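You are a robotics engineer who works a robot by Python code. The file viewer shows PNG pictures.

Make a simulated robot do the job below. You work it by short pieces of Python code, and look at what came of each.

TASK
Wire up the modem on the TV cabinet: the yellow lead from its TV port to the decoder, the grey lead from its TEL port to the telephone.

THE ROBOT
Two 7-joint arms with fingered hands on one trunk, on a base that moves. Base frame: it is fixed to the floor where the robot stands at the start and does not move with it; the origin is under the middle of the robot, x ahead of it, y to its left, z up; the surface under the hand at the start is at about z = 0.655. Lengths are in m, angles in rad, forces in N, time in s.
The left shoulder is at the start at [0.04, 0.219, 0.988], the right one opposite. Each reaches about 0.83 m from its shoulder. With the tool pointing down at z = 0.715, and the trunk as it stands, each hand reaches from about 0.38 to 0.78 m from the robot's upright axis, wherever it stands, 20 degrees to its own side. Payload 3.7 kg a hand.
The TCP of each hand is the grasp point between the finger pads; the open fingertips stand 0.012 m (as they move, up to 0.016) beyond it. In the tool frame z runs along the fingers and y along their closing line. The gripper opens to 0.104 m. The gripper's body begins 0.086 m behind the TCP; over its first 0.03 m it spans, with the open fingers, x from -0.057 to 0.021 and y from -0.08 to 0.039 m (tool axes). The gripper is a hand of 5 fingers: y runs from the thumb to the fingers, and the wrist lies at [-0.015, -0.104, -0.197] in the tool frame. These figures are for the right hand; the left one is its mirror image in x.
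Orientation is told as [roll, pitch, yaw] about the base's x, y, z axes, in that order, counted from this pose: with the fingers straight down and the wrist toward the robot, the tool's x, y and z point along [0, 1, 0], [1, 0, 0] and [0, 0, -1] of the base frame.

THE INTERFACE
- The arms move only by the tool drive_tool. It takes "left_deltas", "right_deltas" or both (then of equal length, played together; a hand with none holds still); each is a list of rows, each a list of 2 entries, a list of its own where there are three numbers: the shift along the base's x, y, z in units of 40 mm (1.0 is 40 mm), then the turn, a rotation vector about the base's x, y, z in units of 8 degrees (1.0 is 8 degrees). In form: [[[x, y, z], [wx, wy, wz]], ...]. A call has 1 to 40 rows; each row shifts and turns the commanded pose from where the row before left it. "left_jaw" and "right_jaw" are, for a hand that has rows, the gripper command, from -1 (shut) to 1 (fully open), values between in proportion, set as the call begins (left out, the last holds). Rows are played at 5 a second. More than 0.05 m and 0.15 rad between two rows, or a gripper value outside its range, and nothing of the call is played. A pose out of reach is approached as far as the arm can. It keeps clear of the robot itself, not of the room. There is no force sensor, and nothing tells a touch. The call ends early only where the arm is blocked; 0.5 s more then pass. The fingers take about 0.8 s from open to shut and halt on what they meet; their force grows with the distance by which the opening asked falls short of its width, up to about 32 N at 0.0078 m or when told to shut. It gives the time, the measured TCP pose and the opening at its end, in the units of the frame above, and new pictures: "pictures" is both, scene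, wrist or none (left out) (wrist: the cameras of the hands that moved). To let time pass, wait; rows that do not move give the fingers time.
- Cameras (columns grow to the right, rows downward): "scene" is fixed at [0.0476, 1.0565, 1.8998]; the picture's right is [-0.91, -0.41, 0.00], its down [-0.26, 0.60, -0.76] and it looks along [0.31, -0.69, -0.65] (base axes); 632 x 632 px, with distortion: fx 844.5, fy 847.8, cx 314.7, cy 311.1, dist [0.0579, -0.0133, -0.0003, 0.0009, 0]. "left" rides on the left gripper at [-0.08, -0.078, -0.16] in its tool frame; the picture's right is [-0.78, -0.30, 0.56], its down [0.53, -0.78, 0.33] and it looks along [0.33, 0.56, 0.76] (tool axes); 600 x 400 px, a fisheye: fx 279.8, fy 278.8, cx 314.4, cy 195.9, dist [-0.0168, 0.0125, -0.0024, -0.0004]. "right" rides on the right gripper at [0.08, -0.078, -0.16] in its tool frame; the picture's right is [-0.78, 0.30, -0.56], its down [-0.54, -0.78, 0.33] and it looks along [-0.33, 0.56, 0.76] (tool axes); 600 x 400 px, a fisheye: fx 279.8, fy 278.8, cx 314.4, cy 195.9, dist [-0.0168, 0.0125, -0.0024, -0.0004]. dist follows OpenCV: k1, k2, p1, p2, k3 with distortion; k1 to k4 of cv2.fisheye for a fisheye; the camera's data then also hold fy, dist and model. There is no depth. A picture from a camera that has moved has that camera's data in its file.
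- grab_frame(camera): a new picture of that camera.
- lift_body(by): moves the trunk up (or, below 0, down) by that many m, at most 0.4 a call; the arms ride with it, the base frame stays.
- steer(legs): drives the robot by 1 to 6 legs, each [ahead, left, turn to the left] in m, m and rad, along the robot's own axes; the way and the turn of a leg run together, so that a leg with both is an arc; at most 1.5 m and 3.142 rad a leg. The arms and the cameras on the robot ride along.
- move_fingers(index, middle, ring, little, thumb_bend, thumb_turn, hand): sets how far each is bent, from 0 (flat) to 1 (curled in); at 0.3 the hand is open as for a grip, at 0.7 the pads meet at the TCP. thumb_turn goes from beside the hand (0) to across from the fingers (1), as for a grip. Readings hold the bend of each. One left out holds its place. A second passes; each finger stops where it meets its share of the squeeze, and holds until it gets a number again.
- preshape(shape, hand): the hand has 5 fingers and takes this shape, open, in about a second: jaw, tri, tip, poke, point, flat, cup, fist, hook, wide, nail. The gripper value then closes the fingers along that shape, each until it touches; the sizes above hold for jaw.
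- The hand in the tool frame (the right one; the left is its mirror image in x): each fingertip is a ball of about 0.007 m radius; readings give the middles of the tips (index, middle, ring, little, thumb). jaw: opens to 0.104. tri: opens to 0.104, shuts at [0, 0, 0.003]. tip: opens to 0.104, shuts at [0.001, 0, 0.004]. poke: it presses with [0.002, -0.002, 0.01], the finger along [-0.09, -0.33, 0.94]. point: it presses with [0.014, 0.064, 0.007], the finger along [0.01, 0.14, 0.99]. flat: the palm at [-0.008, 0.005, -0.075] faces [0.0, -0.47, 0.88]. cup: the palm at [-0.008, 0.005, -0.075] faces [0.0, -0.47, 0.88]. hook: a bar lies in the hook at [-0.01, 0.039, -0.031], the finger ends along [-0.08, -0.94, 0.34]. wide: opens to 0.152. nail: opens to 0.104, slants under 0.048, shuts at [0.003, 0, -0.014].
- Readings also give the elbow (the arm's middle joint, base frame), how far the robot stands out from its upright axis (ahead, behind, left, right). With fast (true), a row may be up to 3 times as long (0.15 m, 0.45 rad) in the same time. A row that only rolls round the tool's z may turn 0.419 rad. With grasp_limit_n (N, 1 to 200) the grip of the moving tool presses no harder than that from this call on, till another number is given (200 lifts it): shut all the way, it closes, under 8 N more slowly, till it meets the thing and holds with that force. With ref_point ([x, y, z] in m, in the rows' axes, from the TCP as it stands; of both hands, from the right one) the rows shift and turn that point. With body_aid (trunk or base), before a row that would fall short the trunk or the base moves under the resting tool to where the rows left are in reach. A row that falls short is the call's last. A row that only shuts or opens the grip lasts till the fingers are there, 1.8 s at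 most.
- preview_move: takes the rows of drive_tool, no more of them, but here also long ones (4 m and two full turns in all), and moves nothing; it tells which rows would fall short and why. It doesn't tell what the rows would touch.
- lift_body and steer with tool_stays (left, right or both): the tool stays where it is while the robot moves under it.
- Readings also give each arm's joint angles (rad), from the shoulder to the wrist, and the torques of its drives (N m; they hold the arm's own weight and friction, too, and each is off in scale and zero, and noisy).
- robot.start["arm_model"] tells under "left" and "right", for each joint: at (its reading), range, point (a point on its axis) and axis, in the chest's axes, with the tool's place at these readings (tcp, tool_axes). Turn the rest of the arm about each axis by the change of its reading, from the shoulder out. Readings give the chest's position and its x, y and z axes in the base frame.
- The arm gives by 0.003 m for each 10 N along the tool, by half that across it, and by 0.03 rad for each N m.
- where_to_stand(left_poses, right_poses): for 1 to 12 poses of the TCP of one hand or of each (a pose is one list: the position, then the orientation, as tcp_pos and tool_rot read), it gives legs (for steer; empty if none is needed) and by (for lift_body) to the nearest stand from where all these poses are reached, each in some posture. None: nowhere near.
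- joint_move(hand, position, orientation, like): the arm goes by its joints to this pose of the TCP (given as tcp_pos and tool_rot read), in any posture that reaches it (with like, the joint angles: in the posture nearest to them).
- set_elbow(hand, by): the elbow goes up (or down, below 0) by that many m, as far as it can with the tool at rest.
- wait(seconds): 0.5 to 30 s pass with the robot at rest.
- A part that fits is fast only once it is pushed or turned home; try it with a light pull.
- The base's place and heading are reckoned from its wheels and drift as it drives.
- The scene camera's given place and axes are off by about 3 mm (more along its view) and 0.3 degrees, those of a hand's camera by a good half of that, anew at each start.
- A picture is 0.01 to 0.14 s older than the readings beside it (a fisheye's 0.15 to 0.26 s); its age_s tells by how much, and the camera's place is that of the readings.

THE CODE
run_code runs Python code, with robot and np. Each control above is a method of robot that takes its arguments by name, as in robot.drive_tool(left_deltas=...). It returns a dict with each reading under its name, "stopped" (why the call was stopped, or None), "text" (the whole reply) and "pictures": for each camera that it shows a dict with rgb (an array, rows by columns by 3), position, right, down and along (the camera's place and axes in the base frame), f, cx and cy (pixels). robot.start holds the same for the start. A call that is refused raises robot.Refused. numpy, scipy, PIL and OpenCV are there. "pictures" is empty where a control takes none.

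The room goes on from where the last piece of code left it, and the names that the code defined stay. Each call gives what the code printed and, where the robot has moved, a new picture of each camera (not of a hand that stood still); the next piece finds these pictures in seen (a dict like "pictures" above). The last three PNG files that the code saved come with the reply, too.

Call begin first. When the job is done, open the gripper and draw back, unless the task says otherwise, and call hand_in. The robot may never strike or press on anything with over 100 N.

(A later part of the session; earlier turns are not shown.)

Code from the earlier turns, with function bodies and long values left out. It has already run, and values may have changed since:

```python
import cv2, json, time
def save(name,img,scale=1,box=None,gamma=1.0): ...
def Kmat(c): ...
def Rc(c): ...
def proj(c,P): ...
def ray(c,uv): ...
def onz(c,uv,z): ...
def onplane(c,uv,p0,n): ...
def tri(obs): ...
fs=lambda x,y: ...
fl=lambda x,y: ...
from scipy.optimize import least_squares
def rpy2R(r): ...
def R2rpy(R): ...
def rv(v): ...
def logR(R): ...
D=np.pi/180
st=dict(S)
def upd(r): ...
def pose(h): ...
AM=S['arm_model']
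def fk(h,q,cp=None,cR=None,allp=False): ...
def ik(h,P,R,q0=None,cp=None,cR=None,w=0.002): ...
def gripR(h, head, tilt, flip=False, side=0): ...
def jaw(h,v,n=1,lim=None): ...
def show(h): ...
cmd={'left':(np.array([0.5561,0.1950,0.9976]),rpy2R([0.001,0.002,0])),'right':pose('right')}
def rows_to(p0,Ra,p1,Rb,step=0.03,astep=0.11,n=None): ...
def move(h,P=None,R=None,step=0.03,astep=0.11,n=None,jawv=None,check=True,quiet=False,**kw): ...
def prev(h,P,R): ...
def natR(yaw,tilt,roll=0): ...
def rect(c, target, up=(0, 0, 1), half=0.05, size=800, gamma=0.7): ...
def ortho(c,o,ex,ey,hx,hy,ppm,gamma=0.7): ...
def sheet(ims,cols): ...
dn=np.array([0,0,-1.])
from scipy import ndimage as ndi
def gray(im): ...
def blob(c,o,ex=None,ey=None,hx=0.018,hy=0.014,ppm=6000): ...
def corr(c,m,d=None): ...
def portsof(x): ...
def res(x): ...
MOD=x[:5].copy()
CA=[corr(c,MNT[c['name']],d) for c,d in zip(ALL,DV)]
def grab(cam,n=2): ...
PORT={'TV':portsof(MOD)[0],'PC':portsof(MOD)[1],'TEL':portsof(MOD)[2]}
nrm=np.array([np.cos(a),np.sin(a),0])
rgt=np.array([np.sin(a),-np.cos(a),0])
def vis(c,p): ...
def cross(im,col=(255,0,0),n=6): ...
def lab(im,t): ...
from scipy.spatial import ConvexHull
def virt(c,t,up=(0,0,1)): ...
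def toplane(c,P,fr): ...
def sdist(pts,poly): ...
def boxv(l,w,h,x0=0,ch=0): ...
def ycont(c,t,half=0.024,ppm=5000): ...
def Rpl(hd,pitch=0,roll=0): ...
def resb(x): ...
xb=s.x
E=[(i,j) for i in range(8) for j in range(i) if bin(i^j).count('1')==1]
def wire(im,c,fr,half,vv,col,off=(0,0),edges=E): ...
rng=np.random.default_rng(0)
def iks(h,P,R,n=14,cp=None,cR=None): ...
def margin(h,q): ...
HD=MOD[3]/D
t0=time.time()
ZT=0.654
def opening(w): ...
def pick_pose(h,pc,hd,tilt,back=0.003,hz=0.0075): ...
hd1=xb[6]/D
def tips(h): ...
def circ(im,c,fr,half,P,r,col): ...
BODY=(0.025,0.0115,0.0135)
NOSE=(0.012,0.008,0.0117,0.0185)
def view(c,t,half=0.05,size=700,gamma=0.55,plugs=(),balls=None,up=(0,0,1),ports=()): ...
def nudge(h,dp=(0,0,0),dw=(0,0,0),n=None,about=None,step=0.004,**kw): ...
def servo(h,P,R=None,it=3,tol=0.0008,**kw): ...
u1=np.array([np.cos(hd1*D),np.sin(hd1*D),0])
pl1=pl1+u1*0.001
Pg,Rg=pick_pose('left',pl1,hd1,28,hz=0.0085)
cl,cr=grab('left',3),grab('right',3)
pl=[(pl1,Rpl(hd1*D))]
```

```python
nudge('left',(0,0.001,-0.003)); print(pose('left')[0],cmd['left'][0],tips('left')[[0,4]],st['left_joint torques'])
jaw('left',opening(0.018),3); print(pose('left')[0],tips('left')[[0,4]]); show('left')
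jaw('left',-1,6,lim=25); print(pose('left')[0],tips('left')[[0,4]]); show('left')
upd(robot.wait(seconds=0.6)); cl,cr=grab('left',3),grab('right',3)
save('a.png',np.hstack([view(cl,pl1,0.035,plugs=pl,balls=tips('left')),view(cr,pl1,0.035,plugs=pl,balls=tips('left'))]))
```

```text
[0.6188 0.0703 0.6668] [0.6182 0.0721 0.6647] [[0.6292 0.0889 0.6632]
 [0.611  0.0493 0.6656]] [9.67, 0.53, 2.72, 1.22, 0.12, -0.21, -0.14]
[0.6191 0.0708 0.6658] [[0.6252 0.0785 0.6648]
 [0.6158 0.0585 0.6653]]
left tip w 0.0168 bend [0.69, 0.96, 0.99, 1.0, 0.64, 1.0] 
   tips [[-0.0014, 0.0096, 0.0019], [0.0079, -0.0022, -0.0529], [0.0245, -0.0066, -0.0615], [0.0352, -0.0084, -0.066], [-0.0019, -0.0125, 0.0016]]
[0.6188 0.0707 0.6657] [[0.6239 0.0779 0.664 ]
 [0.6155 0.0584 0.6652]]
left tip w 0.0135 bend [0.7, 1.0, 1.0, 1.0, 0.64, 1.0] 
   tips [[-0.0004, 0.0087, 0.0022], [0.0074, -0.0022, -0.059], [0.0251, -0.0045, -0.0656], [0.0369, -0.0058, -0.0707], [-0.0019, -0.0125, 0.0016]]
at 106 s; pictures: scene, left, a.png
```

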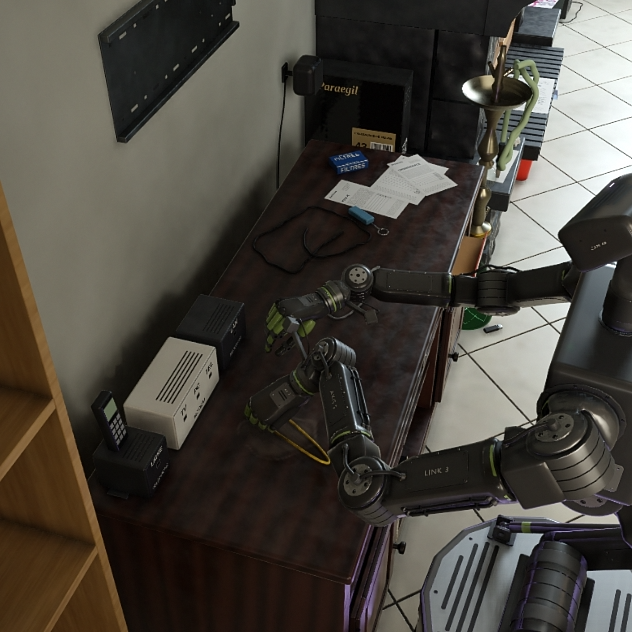

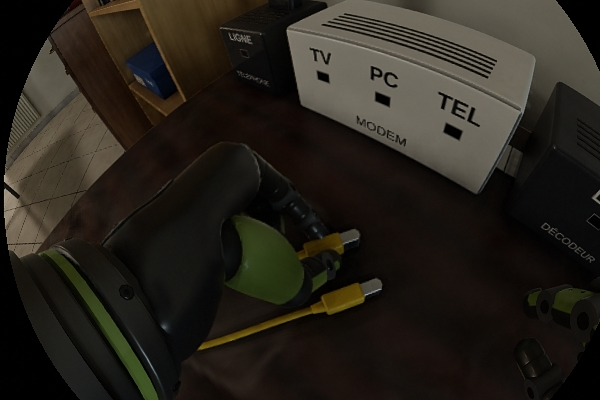

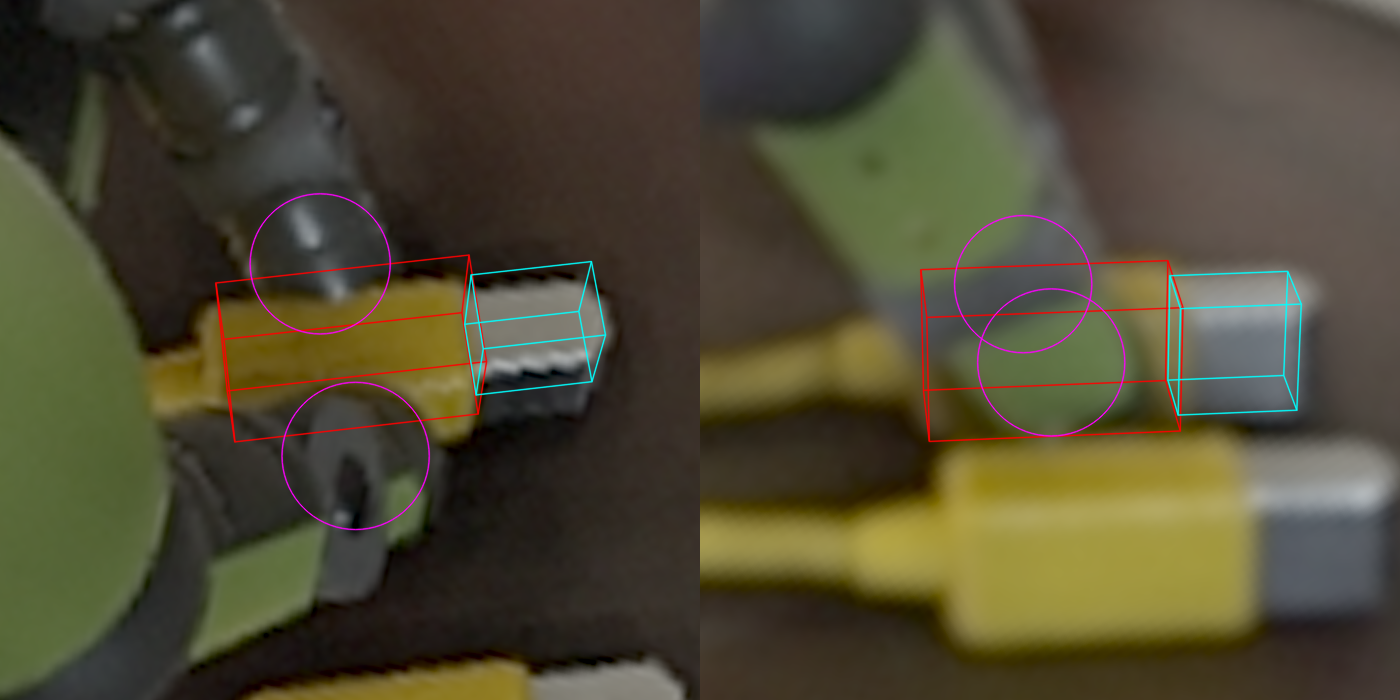

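```python
jaw('left',opening(0.022),4); show('left'); print(pose('left')[0],tips('left')[[0,4]],st['left_joint torques'])
for i in range(3):
    nudge('left',(0,0,-0.0015)); print(pose('left')[0],cmd['left'][0],tips('left')[[0,4],2],st['left_joint torques'])
upd(robot.wait(seconds=0.6)); cl,cr=grab('left',3),grab('right',3)
save('a.png',np.hstack([view(cl,pl1,0.035,plugs=pl,balls=tips('left')),view(cr,pl1,0.035,plugs=pl,balls=tips('left'))]))
```

```text
left tip w 0.0211 bend [0.7, 0.96, 0.98, 0.99, 0.62, 1.0] 
   tips [[-0.0007, 0.0098, 0.0015], [0.0079, -0.0041, -0.0529], [0.0247, -0.0069, -0.0588], [0.0366, -0.0075, -0.0662], [-0.0021, -0.0128, 0.0005]]
[0.6188 0.0708 0.6655] [[0.6243 0.079  0.6645]
 [0.615  0.0584 0.6661]] [10.48, 0.16, 3.57, 2.47, -0.2, -0.38, -0.08]
[0.6191 0.0724 0.6659] [0.6182 0.0721 0.6632] [0.6632 0.6654] [8.53, -0.43, 2.16, 1.91, 0.39, -0.35, -0.13]
[0.6191 0.0724 0.6659] [0.6182 0.0721 0.6617] [0.6632 0.6654] [7.4, -0.69, 1.97, 0.32, 0.82, -0.54, -0.26]
[0.6191 0.0725 0.6658] [0.6182 0.0721 0.6602] [0.6631 0.6653] [5.49, 0.56, 1.73, 0.24, 0.74, -0.55, -0.22]
at 110 s; pictures: scene, left, a.png
```

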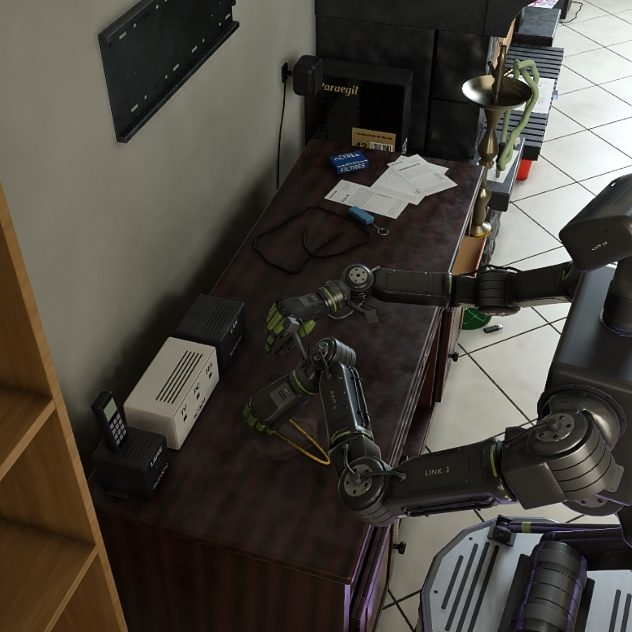

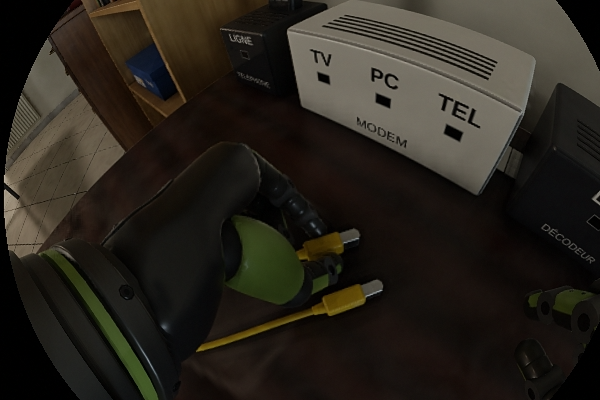

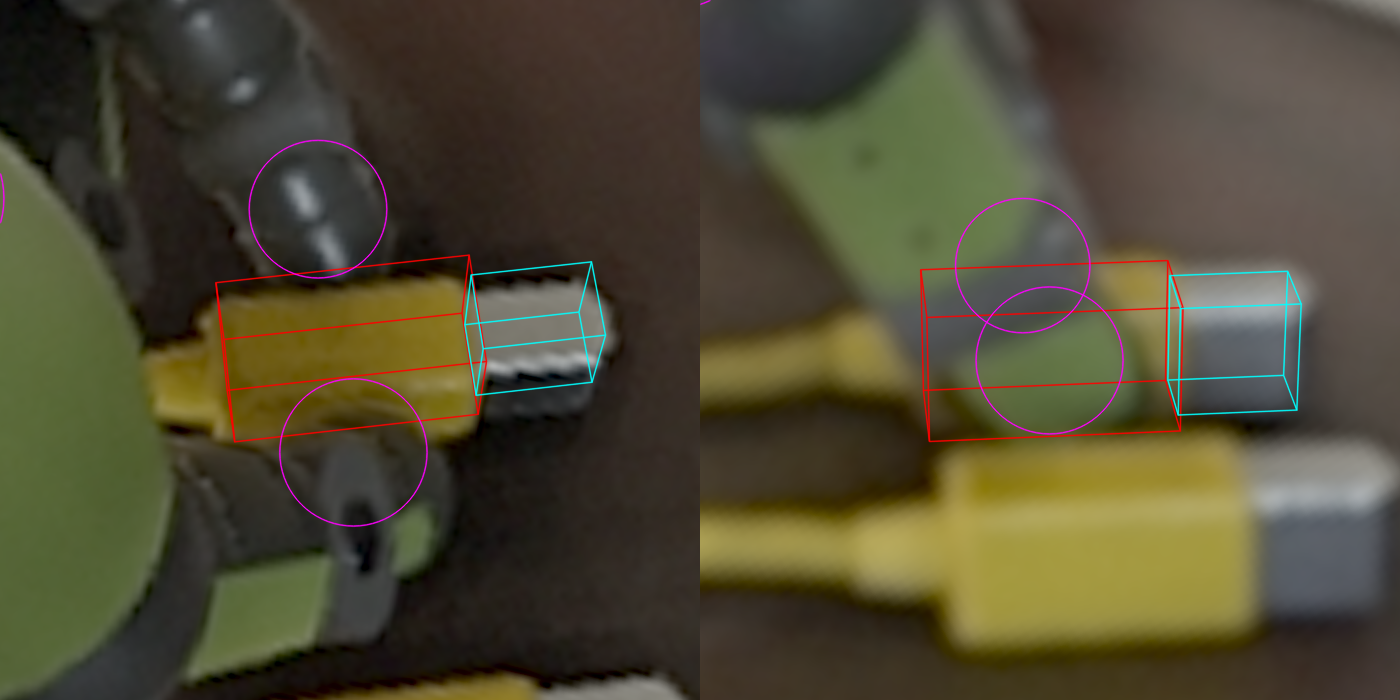

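```python
nudge('left',(0,0,0.004)); print(pose('left')[0],cmd['left'][0],st['left_joint torques'])
jaw('left',-1,6,lim=25); upd(robot.wait(seconds=0.5)); show('left')
nudge('left',(0,0,0.03),step=0.006); upd(robot.wait(seconds=0.6)); show('left'); print(pose('left')[0])
cl,cr=grab('left',3),grab('right',3)
pc=pose('left')[0]+pl1-np.array([0.6188,0.0707,0.6657]); pl=[(pc,Rpl(hd1*D))]
save('a.png',np.hstack([view(cl,pc,0.035,plugs=pl,balls=tips('left')),view(cr,pc,0.035,plugs=pl,balls=tips('left'))]))
```

```text
[0.6191 0.0726 0.6659] [0.6182 0.0721 0.6642] [9.83, -1.38, 2.89, 2.66, 0.37, -0.53, -0.18]
left tip w 0.0127 bend [0.7, 1.0, 1.0, 1.0, 0.65, 1.0] 
   tips [[-0.0014, 0.0086, 0.0013], [0.0074, -0.0025, -0.0572], [0.025, -0.0045, -0.0646], [0.0375, -0.0058, -0.0696], [-0.0029, -0.0107, 0.002]]
left tip w 0.012 bend [0.68, 1.0, 1.0, 1.0, 0.66, 1.0] 
   tips [[-0.0025, 0.0102, 0.0033], [0.008, -0.0019, -0.059], [0.0244, -0.0039, -0.0659], [0.0372, -0.0047, -0.0701], [-0.0014, -0.0109, 0.0024]]
[0.6181 0.0716 0.6918]
at 115 s; pictures: scene, left, a.png
```

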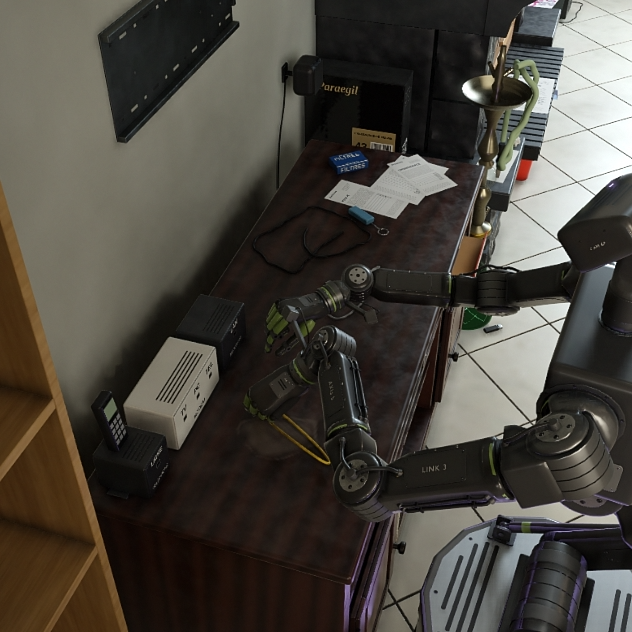

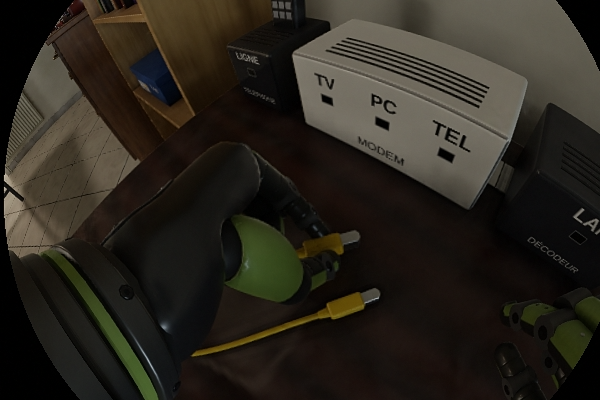

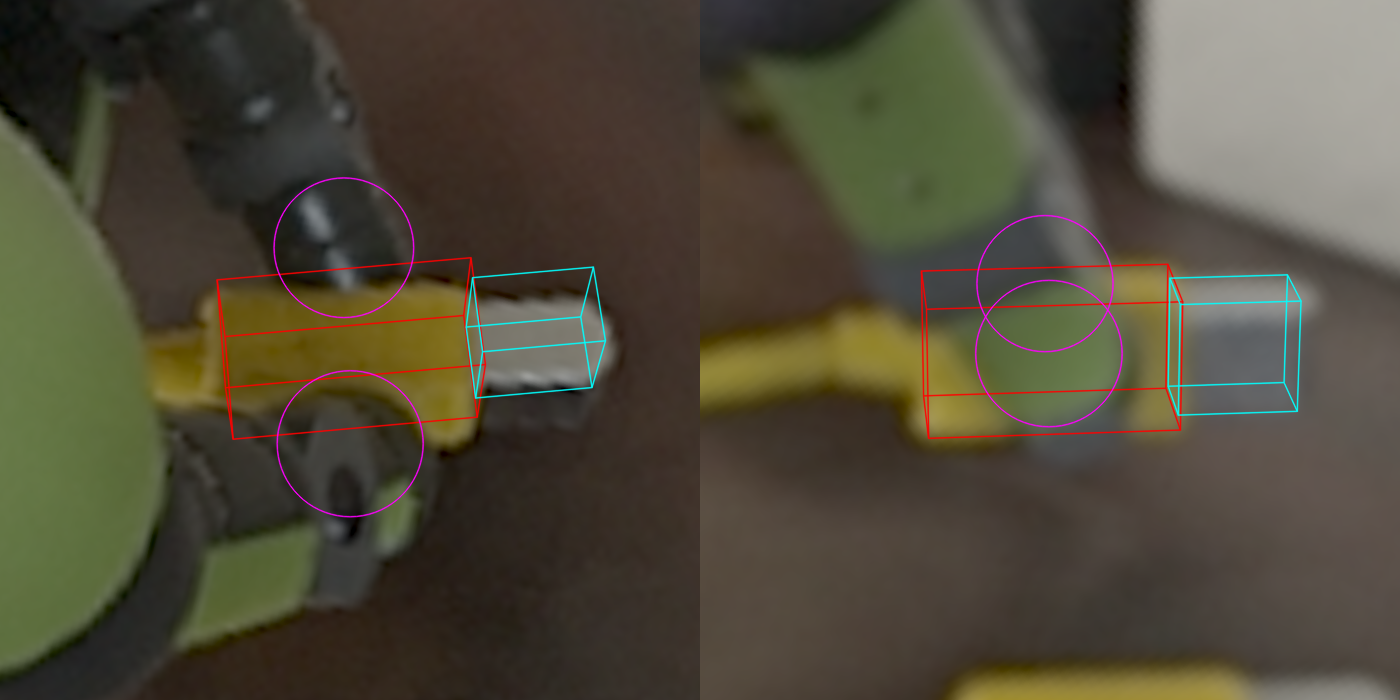

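```python
def path_check(h,wps,n=6):
    q=np.array(st[h+'_joint angles']); p0,Ra=cmd[h]
    for P,R in wps:
        w=logR(R@Ra.T)
        for s_ in np.linspace(0,1,n+1)[1:][n//2-1::n//2]:
            q,e=ik(h,p0+(np.array(P)-p0)*s_,rv(w*s_)@Ra,q); pts=fk(h,q,allp=True)[2]; print(round(e,4),np.round(q,2),np.round(pts[3],2),np.round(pts[5],2))
        p0,Ra=np.array(P),R
def prevw(h,wps):
    rows=[];p0,Ra=cmd[h]
    for P,R in wps: rows+=rows_to(p0,Ra,P,R,0.04,0.14); p0,Ra=np.array(P),R
    print(len(rows),robot.preview_move(**{h+'_deltas':rows[:40]})['text'][:500])
Ppre=PORT['TV']-nrm*0.065+[0,0,0.03]
wps=[((0.62,0.10,0.735),gripR('left',-15,28,side=-35)),(Ppre,gripR('left',HD,28,side=-90))]
path_check('left',wps); prevw('left',wps)
for P,R in wps: move('left',P,R,step=0.015,astep=0.07)
upd(robot.wait(seconds=0.6)); show('left')
cl,cr=grab('left',3),grab('right',3)
pc=pose('left')[0]
save('a.png',np.hstack([view(cl,pc,0.05,balls=tips('left')),view(cr,pc,0.09,balls=tips('left'))]))
```

```text
0.0 [ 1.13  0.33 -1.17  1.42  0.57 -1.6   2.35] [0.32 0.31 0.87] [0.5  0.08 0.9 ]
0.0 [ 1.19  0.46 -1.16  1.41  0.91 -1.47  2.44] [0.31 0.34 0.89] [0.52 0.14 0.93]
0.0 [ 0.91  0.49 -0.7   1.35  1.03 -1.32  2.36] [0.28 0.36 0.83] [0.53 0.24 0.9 ]
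0.0 [ 0.76  0.49 -0.46  1.21  1.34 -1.12  2.28] [0.25 0.36 0.8 ] [0.53 0.31 0.84]
13 every row is in reach
left fingertips at the last pose, as now bent (base frame): [[0.66, 0.158, 0.724], [0.617, 0.204, 0.736], [0.599, 0.2, 0.738], [0.586, 0.197, 0.739], [0.659, 0.158, 0.745]]
left at [0.6206 0.1    0.7336] err mm [ 0.6  0.  -1.4] deg [0.14 0.1  0.48] q [ 0.98  0.32 -0.76  1.42  0.62 -1.66  2.26] elb [0.2995, 0.3071, 0.8302]
left at [0.6594 0.1595 0.7338] err mm [ 2.6  0.3 -1.4] deg [0.26 0.29 0.59] q [ 0.7   0.35 -0.22  1.22  1.13 -1.26  2.25] elb [0.2483, 0.3228, 0.7739]
left tip w 0.012 bend [0.68, 1.0, 1.0, 1.0, 0.66, 1.0] 
   tips [[-0.0025, 0.0102, 0.0033], [0.0078, -0.003, -0.0584], [0.0244, -0.0039, -0.0659], [0.0372, -0.0047, -0.0701], [-0.0031, -0.0117, 0.0017]]
at 122 s; pictures: scene, left, a.png
```

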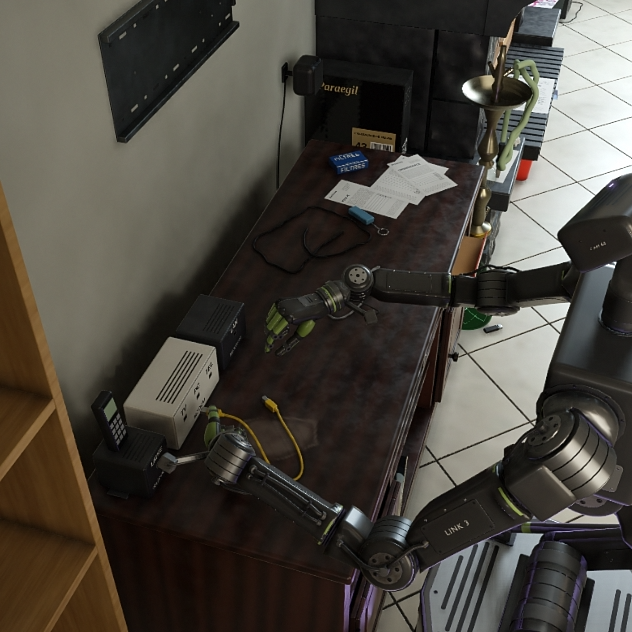

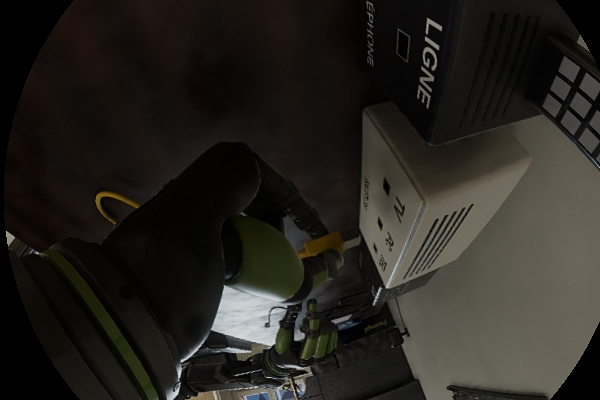

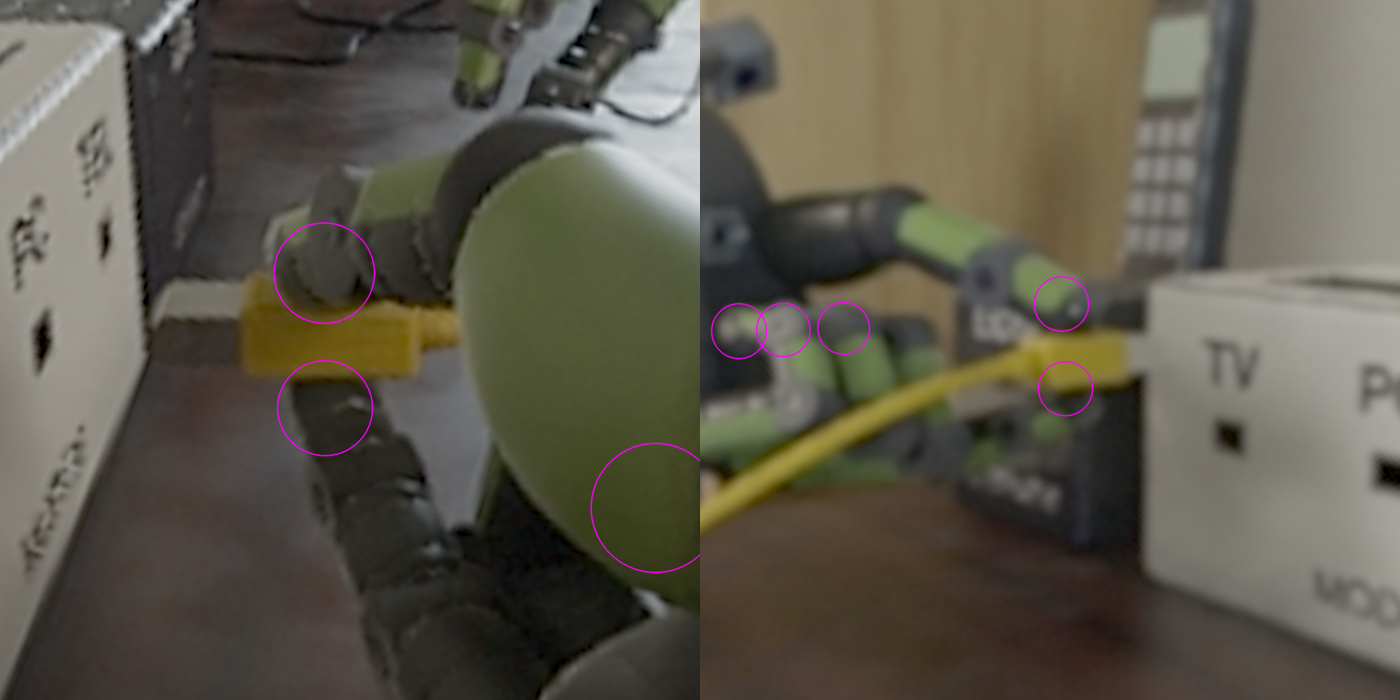

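```python
TP=5000; THX,THY=0.03,0.032
def facecrop(c,k,hx=THX,hy=THY): return gray(ortho(c,PORT[k]+[0,0,0.008],rgt,dn,hx,hy,TP,1.0))
TPL={}
for k,c in [('TV',CA[1]),('PC',CA[1]),('TEL',CA[1]),('LAN',CA[0]),('LIG',CA[8])]:
    gI=facecrop(c,k,THX+.004,THY+.004); H_,W_=gI.shape; cy,cx=int(H_/2+0.008*TP),W_//2
    for it in range(3):   # centre of the port by point symmetry
        pt=gI[cy-36:cy+36,cx-48:cx+48]; m=cv2.matchTemplate(gI[cy-46:cy+46,cx-58:cx+58],pt[::-1,::-1].copy(),cv2.TM_CCOEFF_NORMED); iy,ix=np.unravel_index(m.argmax(),m.shape)
        oy,ox=(iy-10)/2,(ix-10)/2
    print(k,ox/TP*1e3,oy/TP*1e3,m.max())
    M=np.float32([[1,0,-ox-0.004*TP],[0,1,-oy-0.004*TP]]); TPL[k]=cv2.warpAffine(gI,M,(int(2*THX*TP),int(2*THY*TP)))
def subpix(m):
    iy,ix=np.unravel_index(m.argmax(),m.shape); iy=min(max(iy,1),m.shape[0]-2); ix=min(max(ix,1),m.shape[1]-2)
    f=lambda a,b,c_:0.5*(a-c_)/(a-2*b+c_-1e-12)
    return ix+f(*m[iy,ix-1:ix+2]),iy+f(*m[iy-1:iy+2,ix]),m.max()
def faceoff(c,k,part='label',sr=0.006):
    T=TPL[k]; y0,y1={'label':(-0.0205,-0.005),'all':(-0.0205,0.016),'port':(0,0.016)}[part]; hx=0.024 if part!='port' else 0.010
    r0,r1=int((y0+THY)*TP),int((y1+THY)*TP); c0,c1=int((THX-hx)*TP),int((THX+hx)*TP)
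    gI=facecrop(c,k,THX+sr,THY+sr); s_=int(round(sr*TP))
    m=cv2.matchTemplate(cv2.GaussianBlur(gI,(0,0),2)[r0:r1+2*s_,c0:c1+2*s_],cv2.GaussianBlur(T,(0,0),3)[r0:r1,c0:c1],cv2.TM_CCOEFF_NORMED)
    x_,y_,v=subpix(m); return (x_-s_)/TP*rgt+(y_-s_)/TP*dn,v
def reg(c,k,part='label',sr=0.006,verbose=True):
    d,v=faceoff(c,k,part,sr); z=PORT[k]-c['position']; z/=np.linalg.norm(z); dp=d-z*(d@z)
    if verbose: print('  reg',c['name'],k,'shift mm',np.round(-dp*1e3,2),'ncc %.2f'%v)
    c2=dict(c); c2['position']=c['position']-dp; return c2
save('a.png',np.hstack([np.clip(TPL[k]*1.5,0,255).astype(np.uint8) for k in TPL]))
r=upd(robot.set_elbow(hand='left',by=0.04)); print(st['left_elbow'],pose('left')[0])
move('right',(0.65,-0.02,0.78),natR(35,35)); move('right',(0.69,0.05,0.775),natR(22,32))
move('left',PORT['TV']-nrm*0.048+[0,0,0.006],step=0.008)
upd(robot.wait(seconds=0.6)); cl,cr=grab('left',3),grab('right',4)
for p_ in ['label','all','port']: reg(cr,'TV',p_); reg(cr,'PC',p_); reg(cl,'TV',p_)
pc=pose('left')[0]+nrm*0.02
save('b.png',np.hstack([view(cl,pc,0.045,balls=tips('left'),ports=[PORT['TV']]),view(cr,pc,0.045,balls=tips('left'),ports=[PORT['TV']])]))
```

```text
TV 0.0 0.0 0.9964581
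PC 0.0 0.1 0.9851542
TEL 0.1 0.0 0.9966977
LAN 0.0 0.0 0.927297
LIG -0.1 -0.3 0.9402692
[0.2498, 0.3804, 0.8117] [0.6591 0.1594 0.7347]
right at [ 0.6506 -0.0207  0.7821] err mm [ 0.6 -0.7  2.1] deg [-0.17  0.15  0.32] q [ 0.88  0.41 -0.83  1.52  0.66 -0.64  0.22] elb [0.2774, -0.3314, 0.8084]
right at [0.6892 0.0487 0.7763] err mm [-0.8 -1.3  1.3] deg [-0.08  0.19  0.23] q [ 0.92  0.05 -0.76  1.26  0.17 -0.8   0.48] elb [0.3005, -0.2203, 0.805]
left at [0.6746 0.1609 0.71  ] err mm [ 0.9 -0.1 -1.2] deg [0.15 0.23 0.01] q [ 0.83  0.51 -0.62  1.07  1.47 -1.01  2.2 ] elb [0.2597, 0.3613, 0.8088]
  reg right TV shift mm [ 0.25 -0.35  0.09] ncc 0.92
  reg right PC shift mm [ 0.16 -0.4   0.1 ] ncc 0.97
  reg left TV shift mm [ 0.18  1.93 -3.65] ncc 0.89
  reg right TV shift mm [ 0.28 -0.39  0.1 ] ncc 0.84
  reg right PC shift mm [ 0.17 -0.42  0.11] ncc 0.96
  reg left TV shift mm [ 0.27  1.93 -3.57] ncc 0.84
  reg right TV shift mm [ 0.48 -0.5   0.29] ncc 0.97
  reg right PC shift mm [ 0.19 -0.47  0.12] ncc 0.98
  reg left TV shift mm [ 0.54  1.98 -3.46] ncc 0.97
at 128 s; pictures: scene, right, left, a.png, b.png
```

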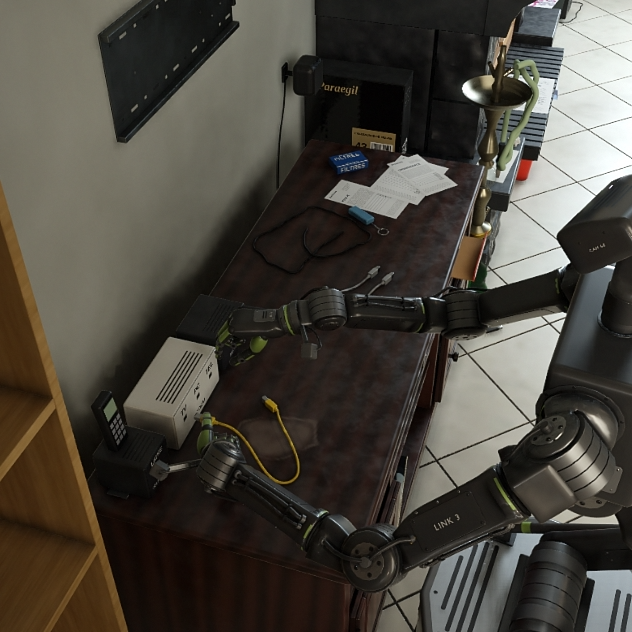

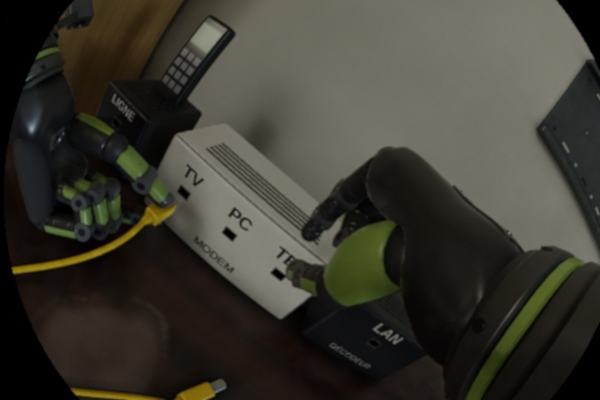

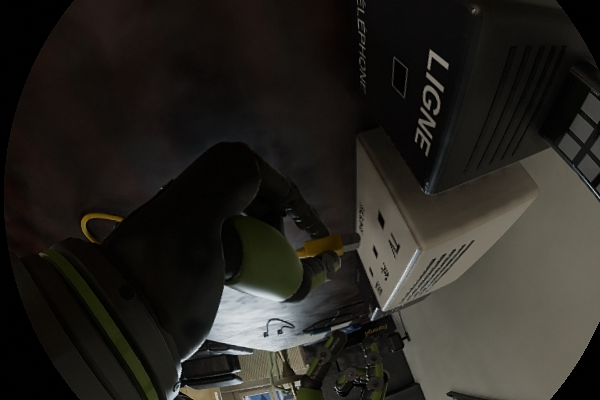

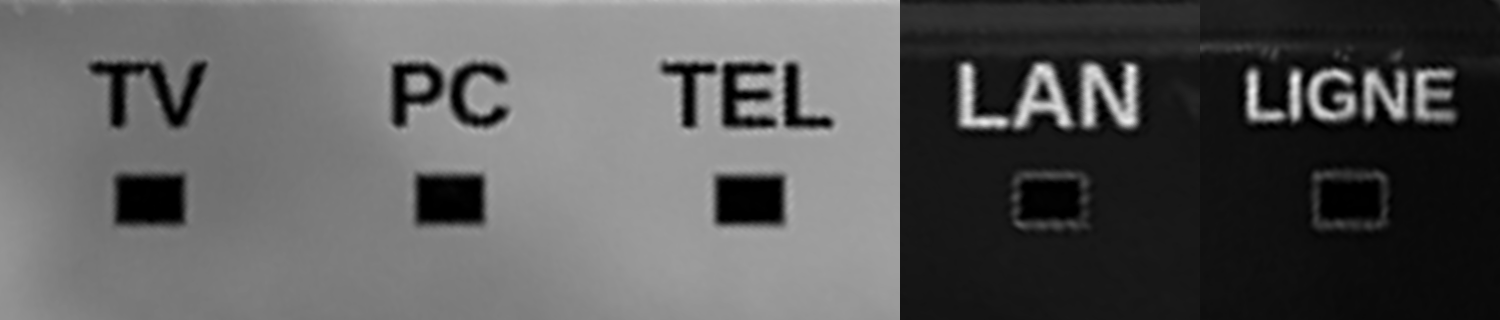

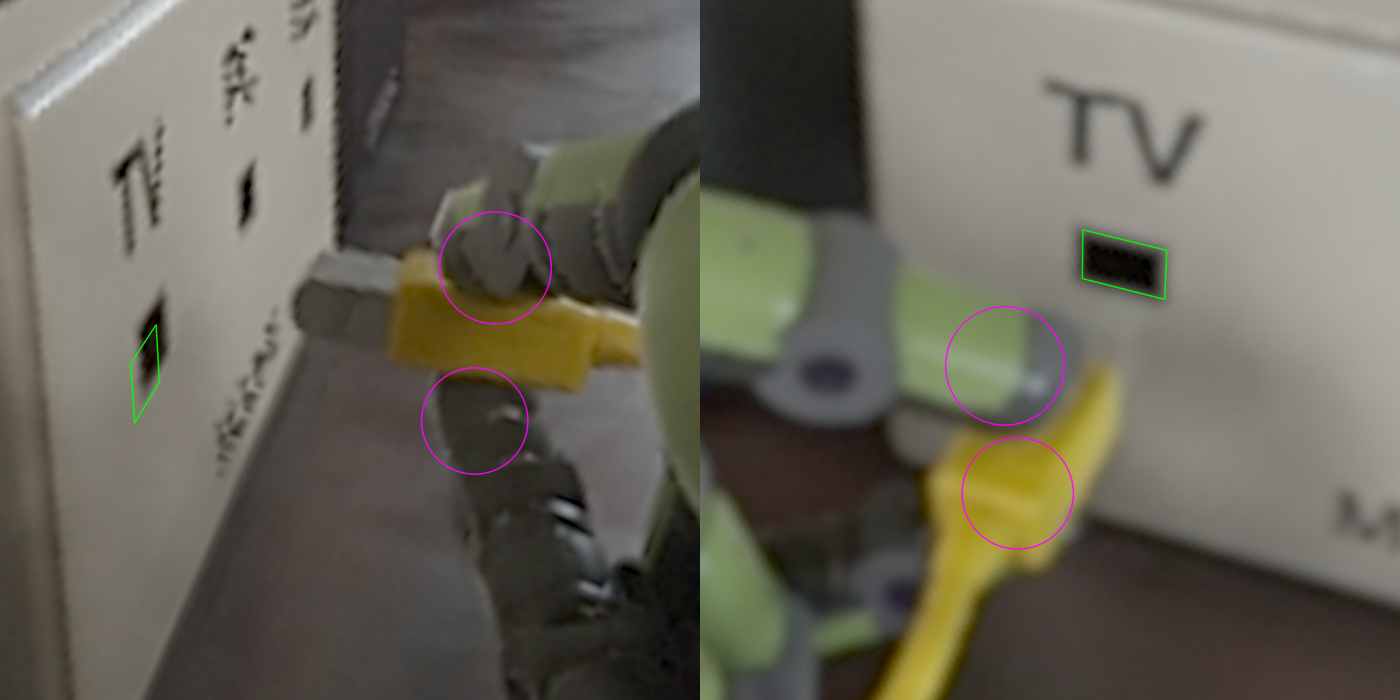

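```python
BODY=[0.0255,0.0115,0.0138]; RB=0.0012
def nosev(): 
    x0=BODY[0]/2
    return np.vstack([boxv(0.0108,0.008,0.0117,x0+0.0054),[[x0+0.0135,j*0.0006,k*0.0112/2] for j in(-1,1) for k in(-1,1)]])
def bootv(): 
    a_=np.linspace(0,2*np.pi,10,endpoint=False); x0=-BODY[0]/2
    return np.vstack([np.c_[np.full(10,x0),0.0045*np.cos(a_),0.0045*np.sin(a_)],np.c_[np.full(10,x0-0.012),0.004*np.cos(a_),0.004*np.sin(a_)]])
def feat(im,kind):
    im=im.astype(np.float32)
    if kind=='y': return (im[...,0]-0.55*im[...,1]-0.45*im[...,2])/(im.mean(2)+25)*200
    return im.mean(2)
def samples(c,fr,vv,rad,sp=0.0005):
    q=toplane(c,vv,fr); idx=ConvexHull(q).vertices; out=[]
    for i,j in zip(idx,np.roll(idx,-1)):
        e=q[j]-q[i]; l=np.linalg.norm(e)
        if l<0.0015: continue
        n_=np.array([e[1],-e[0]])/l; m=max(1,int((l-0.001)/sp))
        for s_ in (0.0005+(np.arange(m)+.5)/m*(l-0.001))/l: out.append((i,j,s_,n_[0],n_[1]))
    return np.array(out),q
def fitplug(cams,p,R,kind='y',occ=None,prior=(0.005,0.25),camsd=0.0003,its=(0.003,0.002,0.0015,0.001,0.0008,0.0008),wn=0.6,verbose=True,wts=None):
    half,ppm=0.04,8000; p=np.array(p,float); p0,Rs=p.copy(),R.copy(); offs=np.zeros((len(cams),2))
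    frs=[virt(c,p,(0.1,0.2,1)) for c in cams]; ims=[ortho(c,f[0],f[1],f[2],half,half,ppm,0.7) for c,f in zip(cams,frs)]
    FB=[cv2.GaussianBlur(feat(im,kind),(0,0),2) for im in ims]; FN=[cv2.GaussianBlur(feat(im,'g'),(0,0),2) for im in ims]
    bv=boxv(*(np.array(BODY)-2*RB)); nv=nosev()
    for sr in its:
        ob=[]
        for ci,(c,fr) in enumerate(zip(cams,frs)):
            qn=toplane(c,p+nv@R.T,fr); qb=toplane(c,p+boxv(*BODY)@R.T,fr); qo=toplane(c,p+bootv()@R.T,fr); front=(c['position']-p)@R[:,0]>BODY[0]/2
            for part,vv,rad,F in [(0,bv,RB,FB[ci]),(1,nv,0,FN[ci])]:
                if part==1 and wn==0: continue
                sm,q=samples(c,fr,p+vv@R.T,rad); i_,j_=sm[:,0].astype(int),sm[:,1].astype(int); n_=sm[:,3:]
                pt=q[i_]*(1-sm[:,2:3])+q[j_]*sm[:,2:3]+n_*rad
                keep=sdist(pt,qo)>0.0005
                if part==0:
                    if front or kind!='y': keep&=sdist(pt,qn)>0.0003
                else: keep&=sdist(pt,qb)>0.0008
                if occ is not None:
                    for b,rr in occ:
                        if (b-p)@fr[3]<0.002: keep&=np.linalg.norm(pt-toplane(c,b,fr)[0],axis=1)>rr
                ts=np.arange(-sr,sr+1e-9,0.000125); X=(pt[:,None,:]-offs[ci]+ts[None,:,None]*n_[:,None,:]+half)*ppm-.5
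                pr=ndi.map_coordinates(F,[X[...,1],X[...,0]],order=1,mode='nearest'); gr=-np.gradient(pr,axis=1)*8
                if part==1 or kind=='a': gr=np.abs(gr)
                gw=gr*np.exp(-0.5*(ts/(1.2*sr))**2); k=gw.argmax(1); gm=gr[np.arange(len(k)),k]; keep&=(k>0)&(k<len(ts)-1)&(gm>8)
                w=np.clip(gm/35,0,1)*(1 if part==0 else wn)*(1 if wts is None else wts[ci])
                tgt=pt-offs[ci]+ts[k][:,None]*n_
                ob.append((ci,vv,rad,i_[keep],j_[keep],sm[keep,2:3],n_[keep],tgt[keep],w[keep]))
        def f(x):
            pp=p+x[:3]; RR=rv(x[3:6])@R; o=x[6:].reshape(-1,2); r=[]
            for ci,vv,rad,i_,j_,s_,n_,tgt,w in ob:
                q=toplane(cams[ci],pp+vv@RR.T,frs[ci]); d=((q[i_]*(1-s_)+q[j_]*s_-o[ci]-tgt)*n_).sum(1)+rad
                k_=max(sr/4,0.00025); r.append(w*np.sign(d)*np.sqrt(np.log1p((d/k_)**2))*k_/0.0005)
            return np.r_[np.concatenate(r),(pp-p0)/prior[0],logR(RR@Rs.T)/prior[1],o.ravel()/camsd]
        s=least_squares(f,np.r_[np.zeros(6),offs.ravel()],x_scale=np.r_[[1e-3]*3,[.03]*3,[1e-3]*offs.size],max_nfev=15)
        p=p+s.x[:3]; R=rv(s.x[3:6])@R; offs=s.x[6:].reshape(-1,2)
    sd=np.sqrt(np.diag(np.linalg.inv(s.jac.T@s.jac)))
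    if verbose: print('  fit n',[len(o[3]) for o in ob],'sd',np.round(sd[:3]*1e3,2),np.round(sd[3:6]/D,1),'offs',np.round(offs.ravel()*1e3,2))
    return p,R
FA=lambda: np.array([nrm,-rgt,[0,0,1]]).T
def relport(p,R,k):
    F=FA(); tip=p+R[:,0]*(BODY[0]/2+0.0135); d=(tip-PORT[k])@F; u=R[:,0]@F; w=R[:,2]@F
    w=w*np.sign(w[1]); 
    print(k,'tip fwd/left/up mm',np.round(d*1e3,2),'yaw %.1f pitch(up) %.1f roll %.1f'%(np.arctan2(u[1],u[0])/D,np.arcsin(u[2])/D,np.arctan2(w[2],w[1])/D))
    return d
def view(c,t,half=0.05,size=700,gamma=0.55,plugs=(),balls=None,up=(0,0,1),ports=()):
    fr=virt(c,t,up); im=ortho(c,fr[0],fr[1],fr[2],half,half,size/(2*half),gamma)
    for p,R in plugs:
        wire(im,c,fr,half,p+boxv(*BODY)@R.T,(255,0,0)); wire(im,c,fr,half,p+nosev()@R.T,(0,255,255),edges=E+[(4,8),(5,9),(6,10),(7,11),(8,9),(10,11),(8,10),(9,11)])
    if balls is not None: circ(im,c,fr,half,balls,0.007,(255,0,255))
    for p in ports:
        wire(im,c,fr,half,np.array([p+rgt*0.00625*i+dn*0.00425*j for i,j in[(-1,-1),(1,-1),(1,1),(-1,1)]]),(0,255,0),edges=[(0,1),(1,2),(2,3),(3,0)])
    return im
clr,crr=reg(cl,'TV','port'),reg(cr,'TV','port')
sh=clr['position']-cl['position']
p,Rt=pose('left'); Rg0=gripR('left',hd1,28)
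pin=Rg0.T@(pl1-np.array([0.6188,0.0707,0.6657]))+[0,-0.002,0]; Rin=Rg0.T@Rpl((hd1-4)*D)
p_,R_=fitplug([clr,crr],p+sh+Rt@pin,Rt@Rin,occ=[(tips('left')[4]+sh,0.009)]); relport(p_,R_,'TV')
save('b.png',np.hstack([view(c,p_+nrm*0.018,0.04,plugs=[(p_,R_)],ports=[PORT['TV']]) for c in (clr,crr)]))
```

```text
reg left TV shift mm [ 0.54  1.98 -3.46] ncc 0.97
  reg right TV shift mm [ 0.48 -0.5   0.29] ncc 0.97
  fit n [69, 43, 69, 7] sd [0.28 0.33 0.31] [1.9 0.8 1. ] offs [ 0.12  0.14  0.11 -0.15]
TV tip fwd/left/up mm [-18.46  -5.61   7.29] yaw -3.6 pitch(up) 8.0 roll 3.5
at 128 s; pictures: b.png
```

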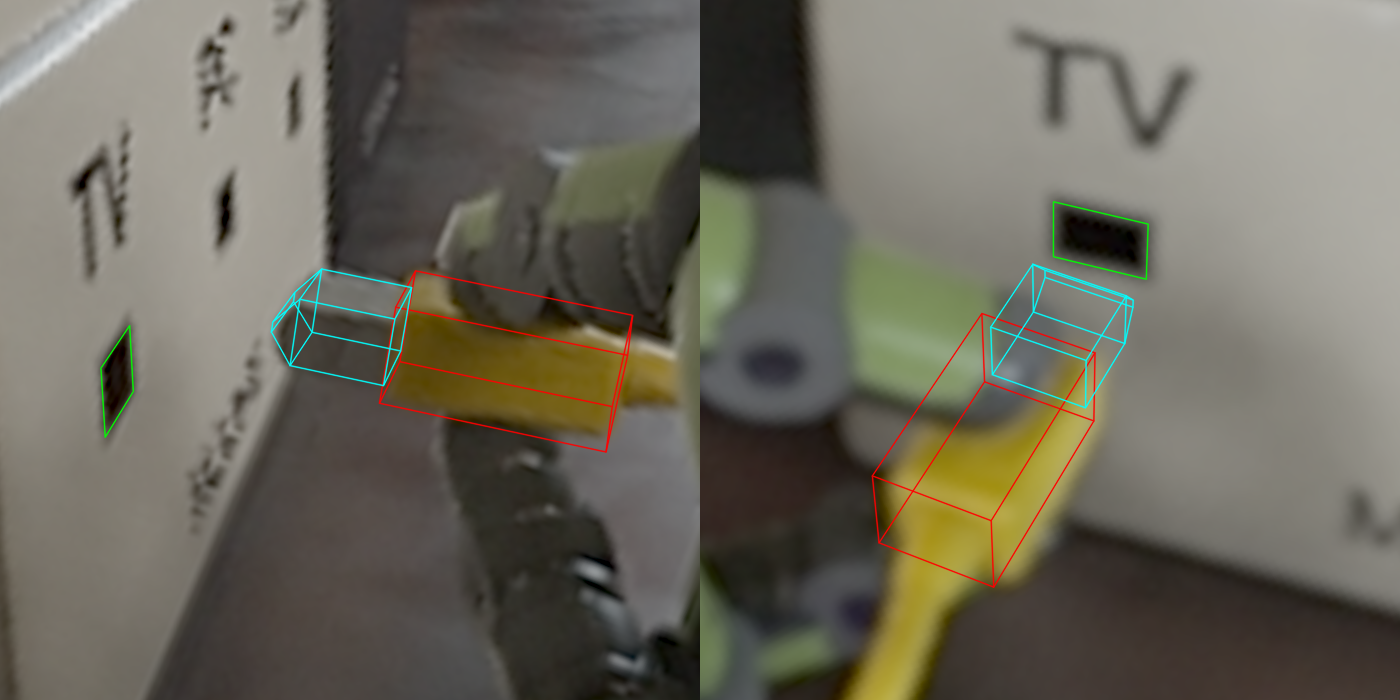

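```python
def regm(c,keys,sr=0.008,verbose=True,minncc=0.7):
    c0=c; t=c['tcp'][0]; x=np.zeros(6)
    def ap(x):
        c2=dict(c0); R=rv(x[3:])@Rc(c0); c2['position']=t+rv(x[3:])@(c0['position']-t)+x[:3]; c2['right'],c2['down'],c2['along']=R.T; return c2
    for it in range(2):
        c=ap(x); ob=[]
        for kk in keys:
            k,part=kk.split(':') if ':' in kk else (kk,'all')
            d,v=faceoff(c,k,part,sr if it==0 else 0.004)
            if v>minncc: ob.append((kk,PORT[k],proj(c,PORT[k]+d)[0],v,0.15 if k==keys[0].split(':')[0] else 0.35))
        f=lambda x:np.r_[np.ravel([(proj(ap(x),P)[0]-uv)/sd for _,P,uv,_,sd in ob]),x[:3]/0.003,x[3:]/0.005]
        x=least_squares(f,x,x_scale=1e-3).x
    if verbose: print('  regm',c0['name'],'t',np.round(x[:3]*1e3,2),'r',np.round(x[3:]/D,2),[(k,round(float(v),2),np.round(proj(ap(x),P)[0]-uv,1).tolist()) for k,P,uv,v,_ in ob])
    c2=ap(x); c2['shift']=x[:3]; return c2
clr=regm(cl,['TV','PC','LIG:port']); crr=regm(cr,['TV:port','PC','LAN','LIG:label'])
sh=clr['shift']
for dl in [0.003,0.006]:
    p_,R_=fitplug([clr,crr],p+sh+Rt@pin+rgt*dl,Rt@Rin,occ=[(tips('left')[4]+sh,0.009)]); relport(p_,R_,'TV'); print(Rt.T@(p_-p-sh),pin)
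save('b.png',np.hstack([view(c,p_+nrm*0.018,0.04,plugs=[(p_,R_)],ports=[PORT['TV']],balls=tips('left')+sh) for c in (clr,crr)]))
```

```text
regm left t [ 0.15  1.87 -3.33] r [-0.1   0.01  0.31] [('TV', 0.84, [0.1, 0.0]), ('PC', 0.87, [-0.2, -0.2]), ('LIG:port', 0.92, [-0.1, -0.0])]
  regm right t [ 0.19 -0.89  0.37] r [0.11 0.   0.15] [('TV:port', 0.97, [0.2, -0.0]), ('PC', 0.96, [-0.3, 0.0]), ('LAN', 0.94, [-0.1, 0.1]), ('LIG:label', 0.86, [-0.5, 0.1])]
  fit n [68, 45, 61, 1] sd [0.3  0.33 0.31] [2.1 0.8 1.1] offs [ 0.05  0.08  0.06 -0.08]
TV tip fwd/left/up mm [-18.42  -7.51   6.48] yaw -2.8 pitch(up) 7.6 roll 1.2
[ 0.0015 -0.0014  0.008 ] [-0.0005 -0.0014  0.0064]
  fit n [69, 46, 62, 0] sd [0.29 0.33 0.31] [2.2 0.8 1.1] offs [ 0.06  0.09  0.08 -0.09]
TV tip fwd/left/up mm [-18.41  -7.53   6.39] yaw -2.8 pitch(up) 7.3 roll 0.9
[ 0.0015 -0.0015  0.0081] [-0.0005 -0.0014  0.0064]
at 128 s; pictures: b.png
```

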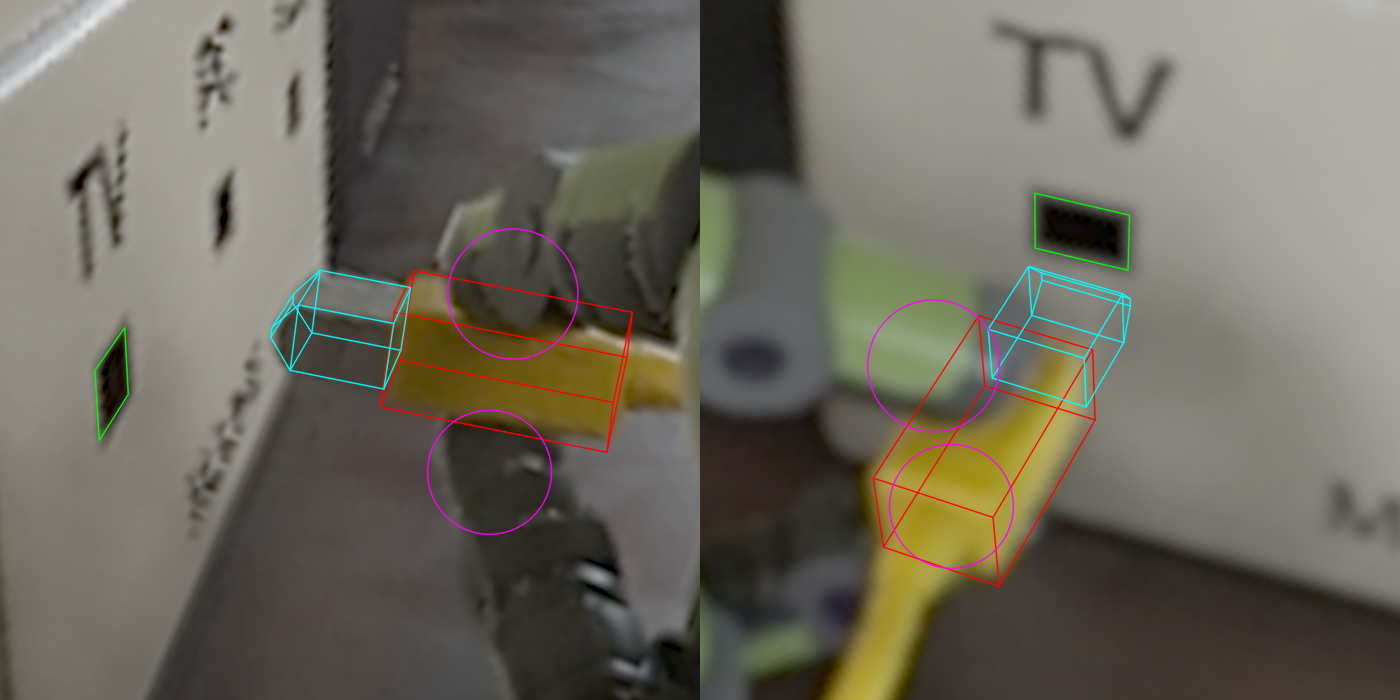

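```python
G={'h':'left','k':'TV','kind':'y','keys':{'left':['TV','PC','LIG:port'],'right':['TV:label','PC','LAN','LIG:label']}}
def setin(p_,R_):
    p,Rt=pose(G['h']); G['pin']=Rt.T@(p_-p); G['Rin']=Rt.T@R_; G['p'],G['R']=p_,R_
setin(p_,R_)
def measure(name='b.png',extra=(),wait=0.6,half=0.035,**kw):
    h=G['h']
    if wait: upd(robot.wait(seconds=wait))
    cs=[regm(grab(n,3),G['keys'][n],verbose=kw.get('vb',False)) for n in ('left','right')]; kw.pop('vb',None)
    p,Rt=pose(h); G['cs']=cs
    p_,R_=fitplug(cs+list(extra),p+Rt@G['pin'],Rt@G['Rin'],kind=G['kind'],occ=[(tips(h)[4]+[0,0,-0.001],0.0095)],**kw)
    print('  in-hand change mm',np.round((Rt.T@(p_-p)-G['pin'])*1e3,1),'deg',np.round(logR(Rt.T@R_@G['Rin'].T)/D,1),'lag',np.round((p-cmd[h][0])@FA()*1e3,1),'w',st[h+'_width'])
    setin(p_,R_); d=relport(p_,R_,G['k'])
    save(name,np.hstack([view(c,p_+nrm*0.012,half,plugs=[(p_,R_)],ports=[PORT[G['k']]]) for c in cs]))
    return d
def align(fwd,rot=True,lat=(0,0),gain=1.0,step=0.004):
    p_,R_=G['p'],G['R']; F=FA(); tip=p_+R_[:,0]*(BODY[0]/2+0.0135)
    s_=np.sign(R_[:,2]@F[:,1]); Rd=np.array([nrm,np.cross(s_*F[:,1],nrm),s_*F[:,1]]).T
    w=logR(Rd@R_.T) if rot else np.zeros(3)
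    dp=(PORT[G['k']]+F@np.array([fwd,lat[0],lat[1]])-tip)@F; dp[1:]*=gain; dp=F@dp
    nudge(G['h'],dp,w,about=tip-pose(G['h'])[0]+cmd[G['h']][0],step=step); print('  align move mm',np.round(dp@F*1e3,1),'deg',np.round(w@F/D,1))
align(-0.012); measure(vb=True)
```

```text
align move mm [ 6.4  7.5 -6.4] deg [-0.7  7.4  2.7]
  regm left t [-0.15 -0.29 -2.96] r [-0.1   0.01  0.33] [('TV', 0.75, [0.1, 0.0]), ('PC', 0.83, [-0.1, -0.1]), ('LIG:port', 0.93, [-0.1, -0.0])]
  regm right t [-0.09 -0.68  0.3 ] r [0.06 0.   0.14] [('TV:label', 0.85, [0.1, -0.0]), ('PC', 0.96, [-0.1, -0.1]), ('LAN', 0.94, [-0.1, 0.1]), ('LIG:label', 0.86, [-0.3, 0.0])]
  fit n [66, 51, 74, 0] sd [0.29 0.32 0.3 ] [2.5 0.7 1. ] offs [ 0.09  0.1   0.08 -0.1 ]
  in-hand change mm [-0.6  0.7  0. ] deg [-4.2 -0.7 -7.2] lag [ 1.2 -0.  -0.8] w 0.0111
TV tip fwd/left/up mm [-11.33   0.95  -4.22] yaw 0.8 pitch(up) -8.1 roll -0.1
at 129 s; pictures: scene, left, b.png
```

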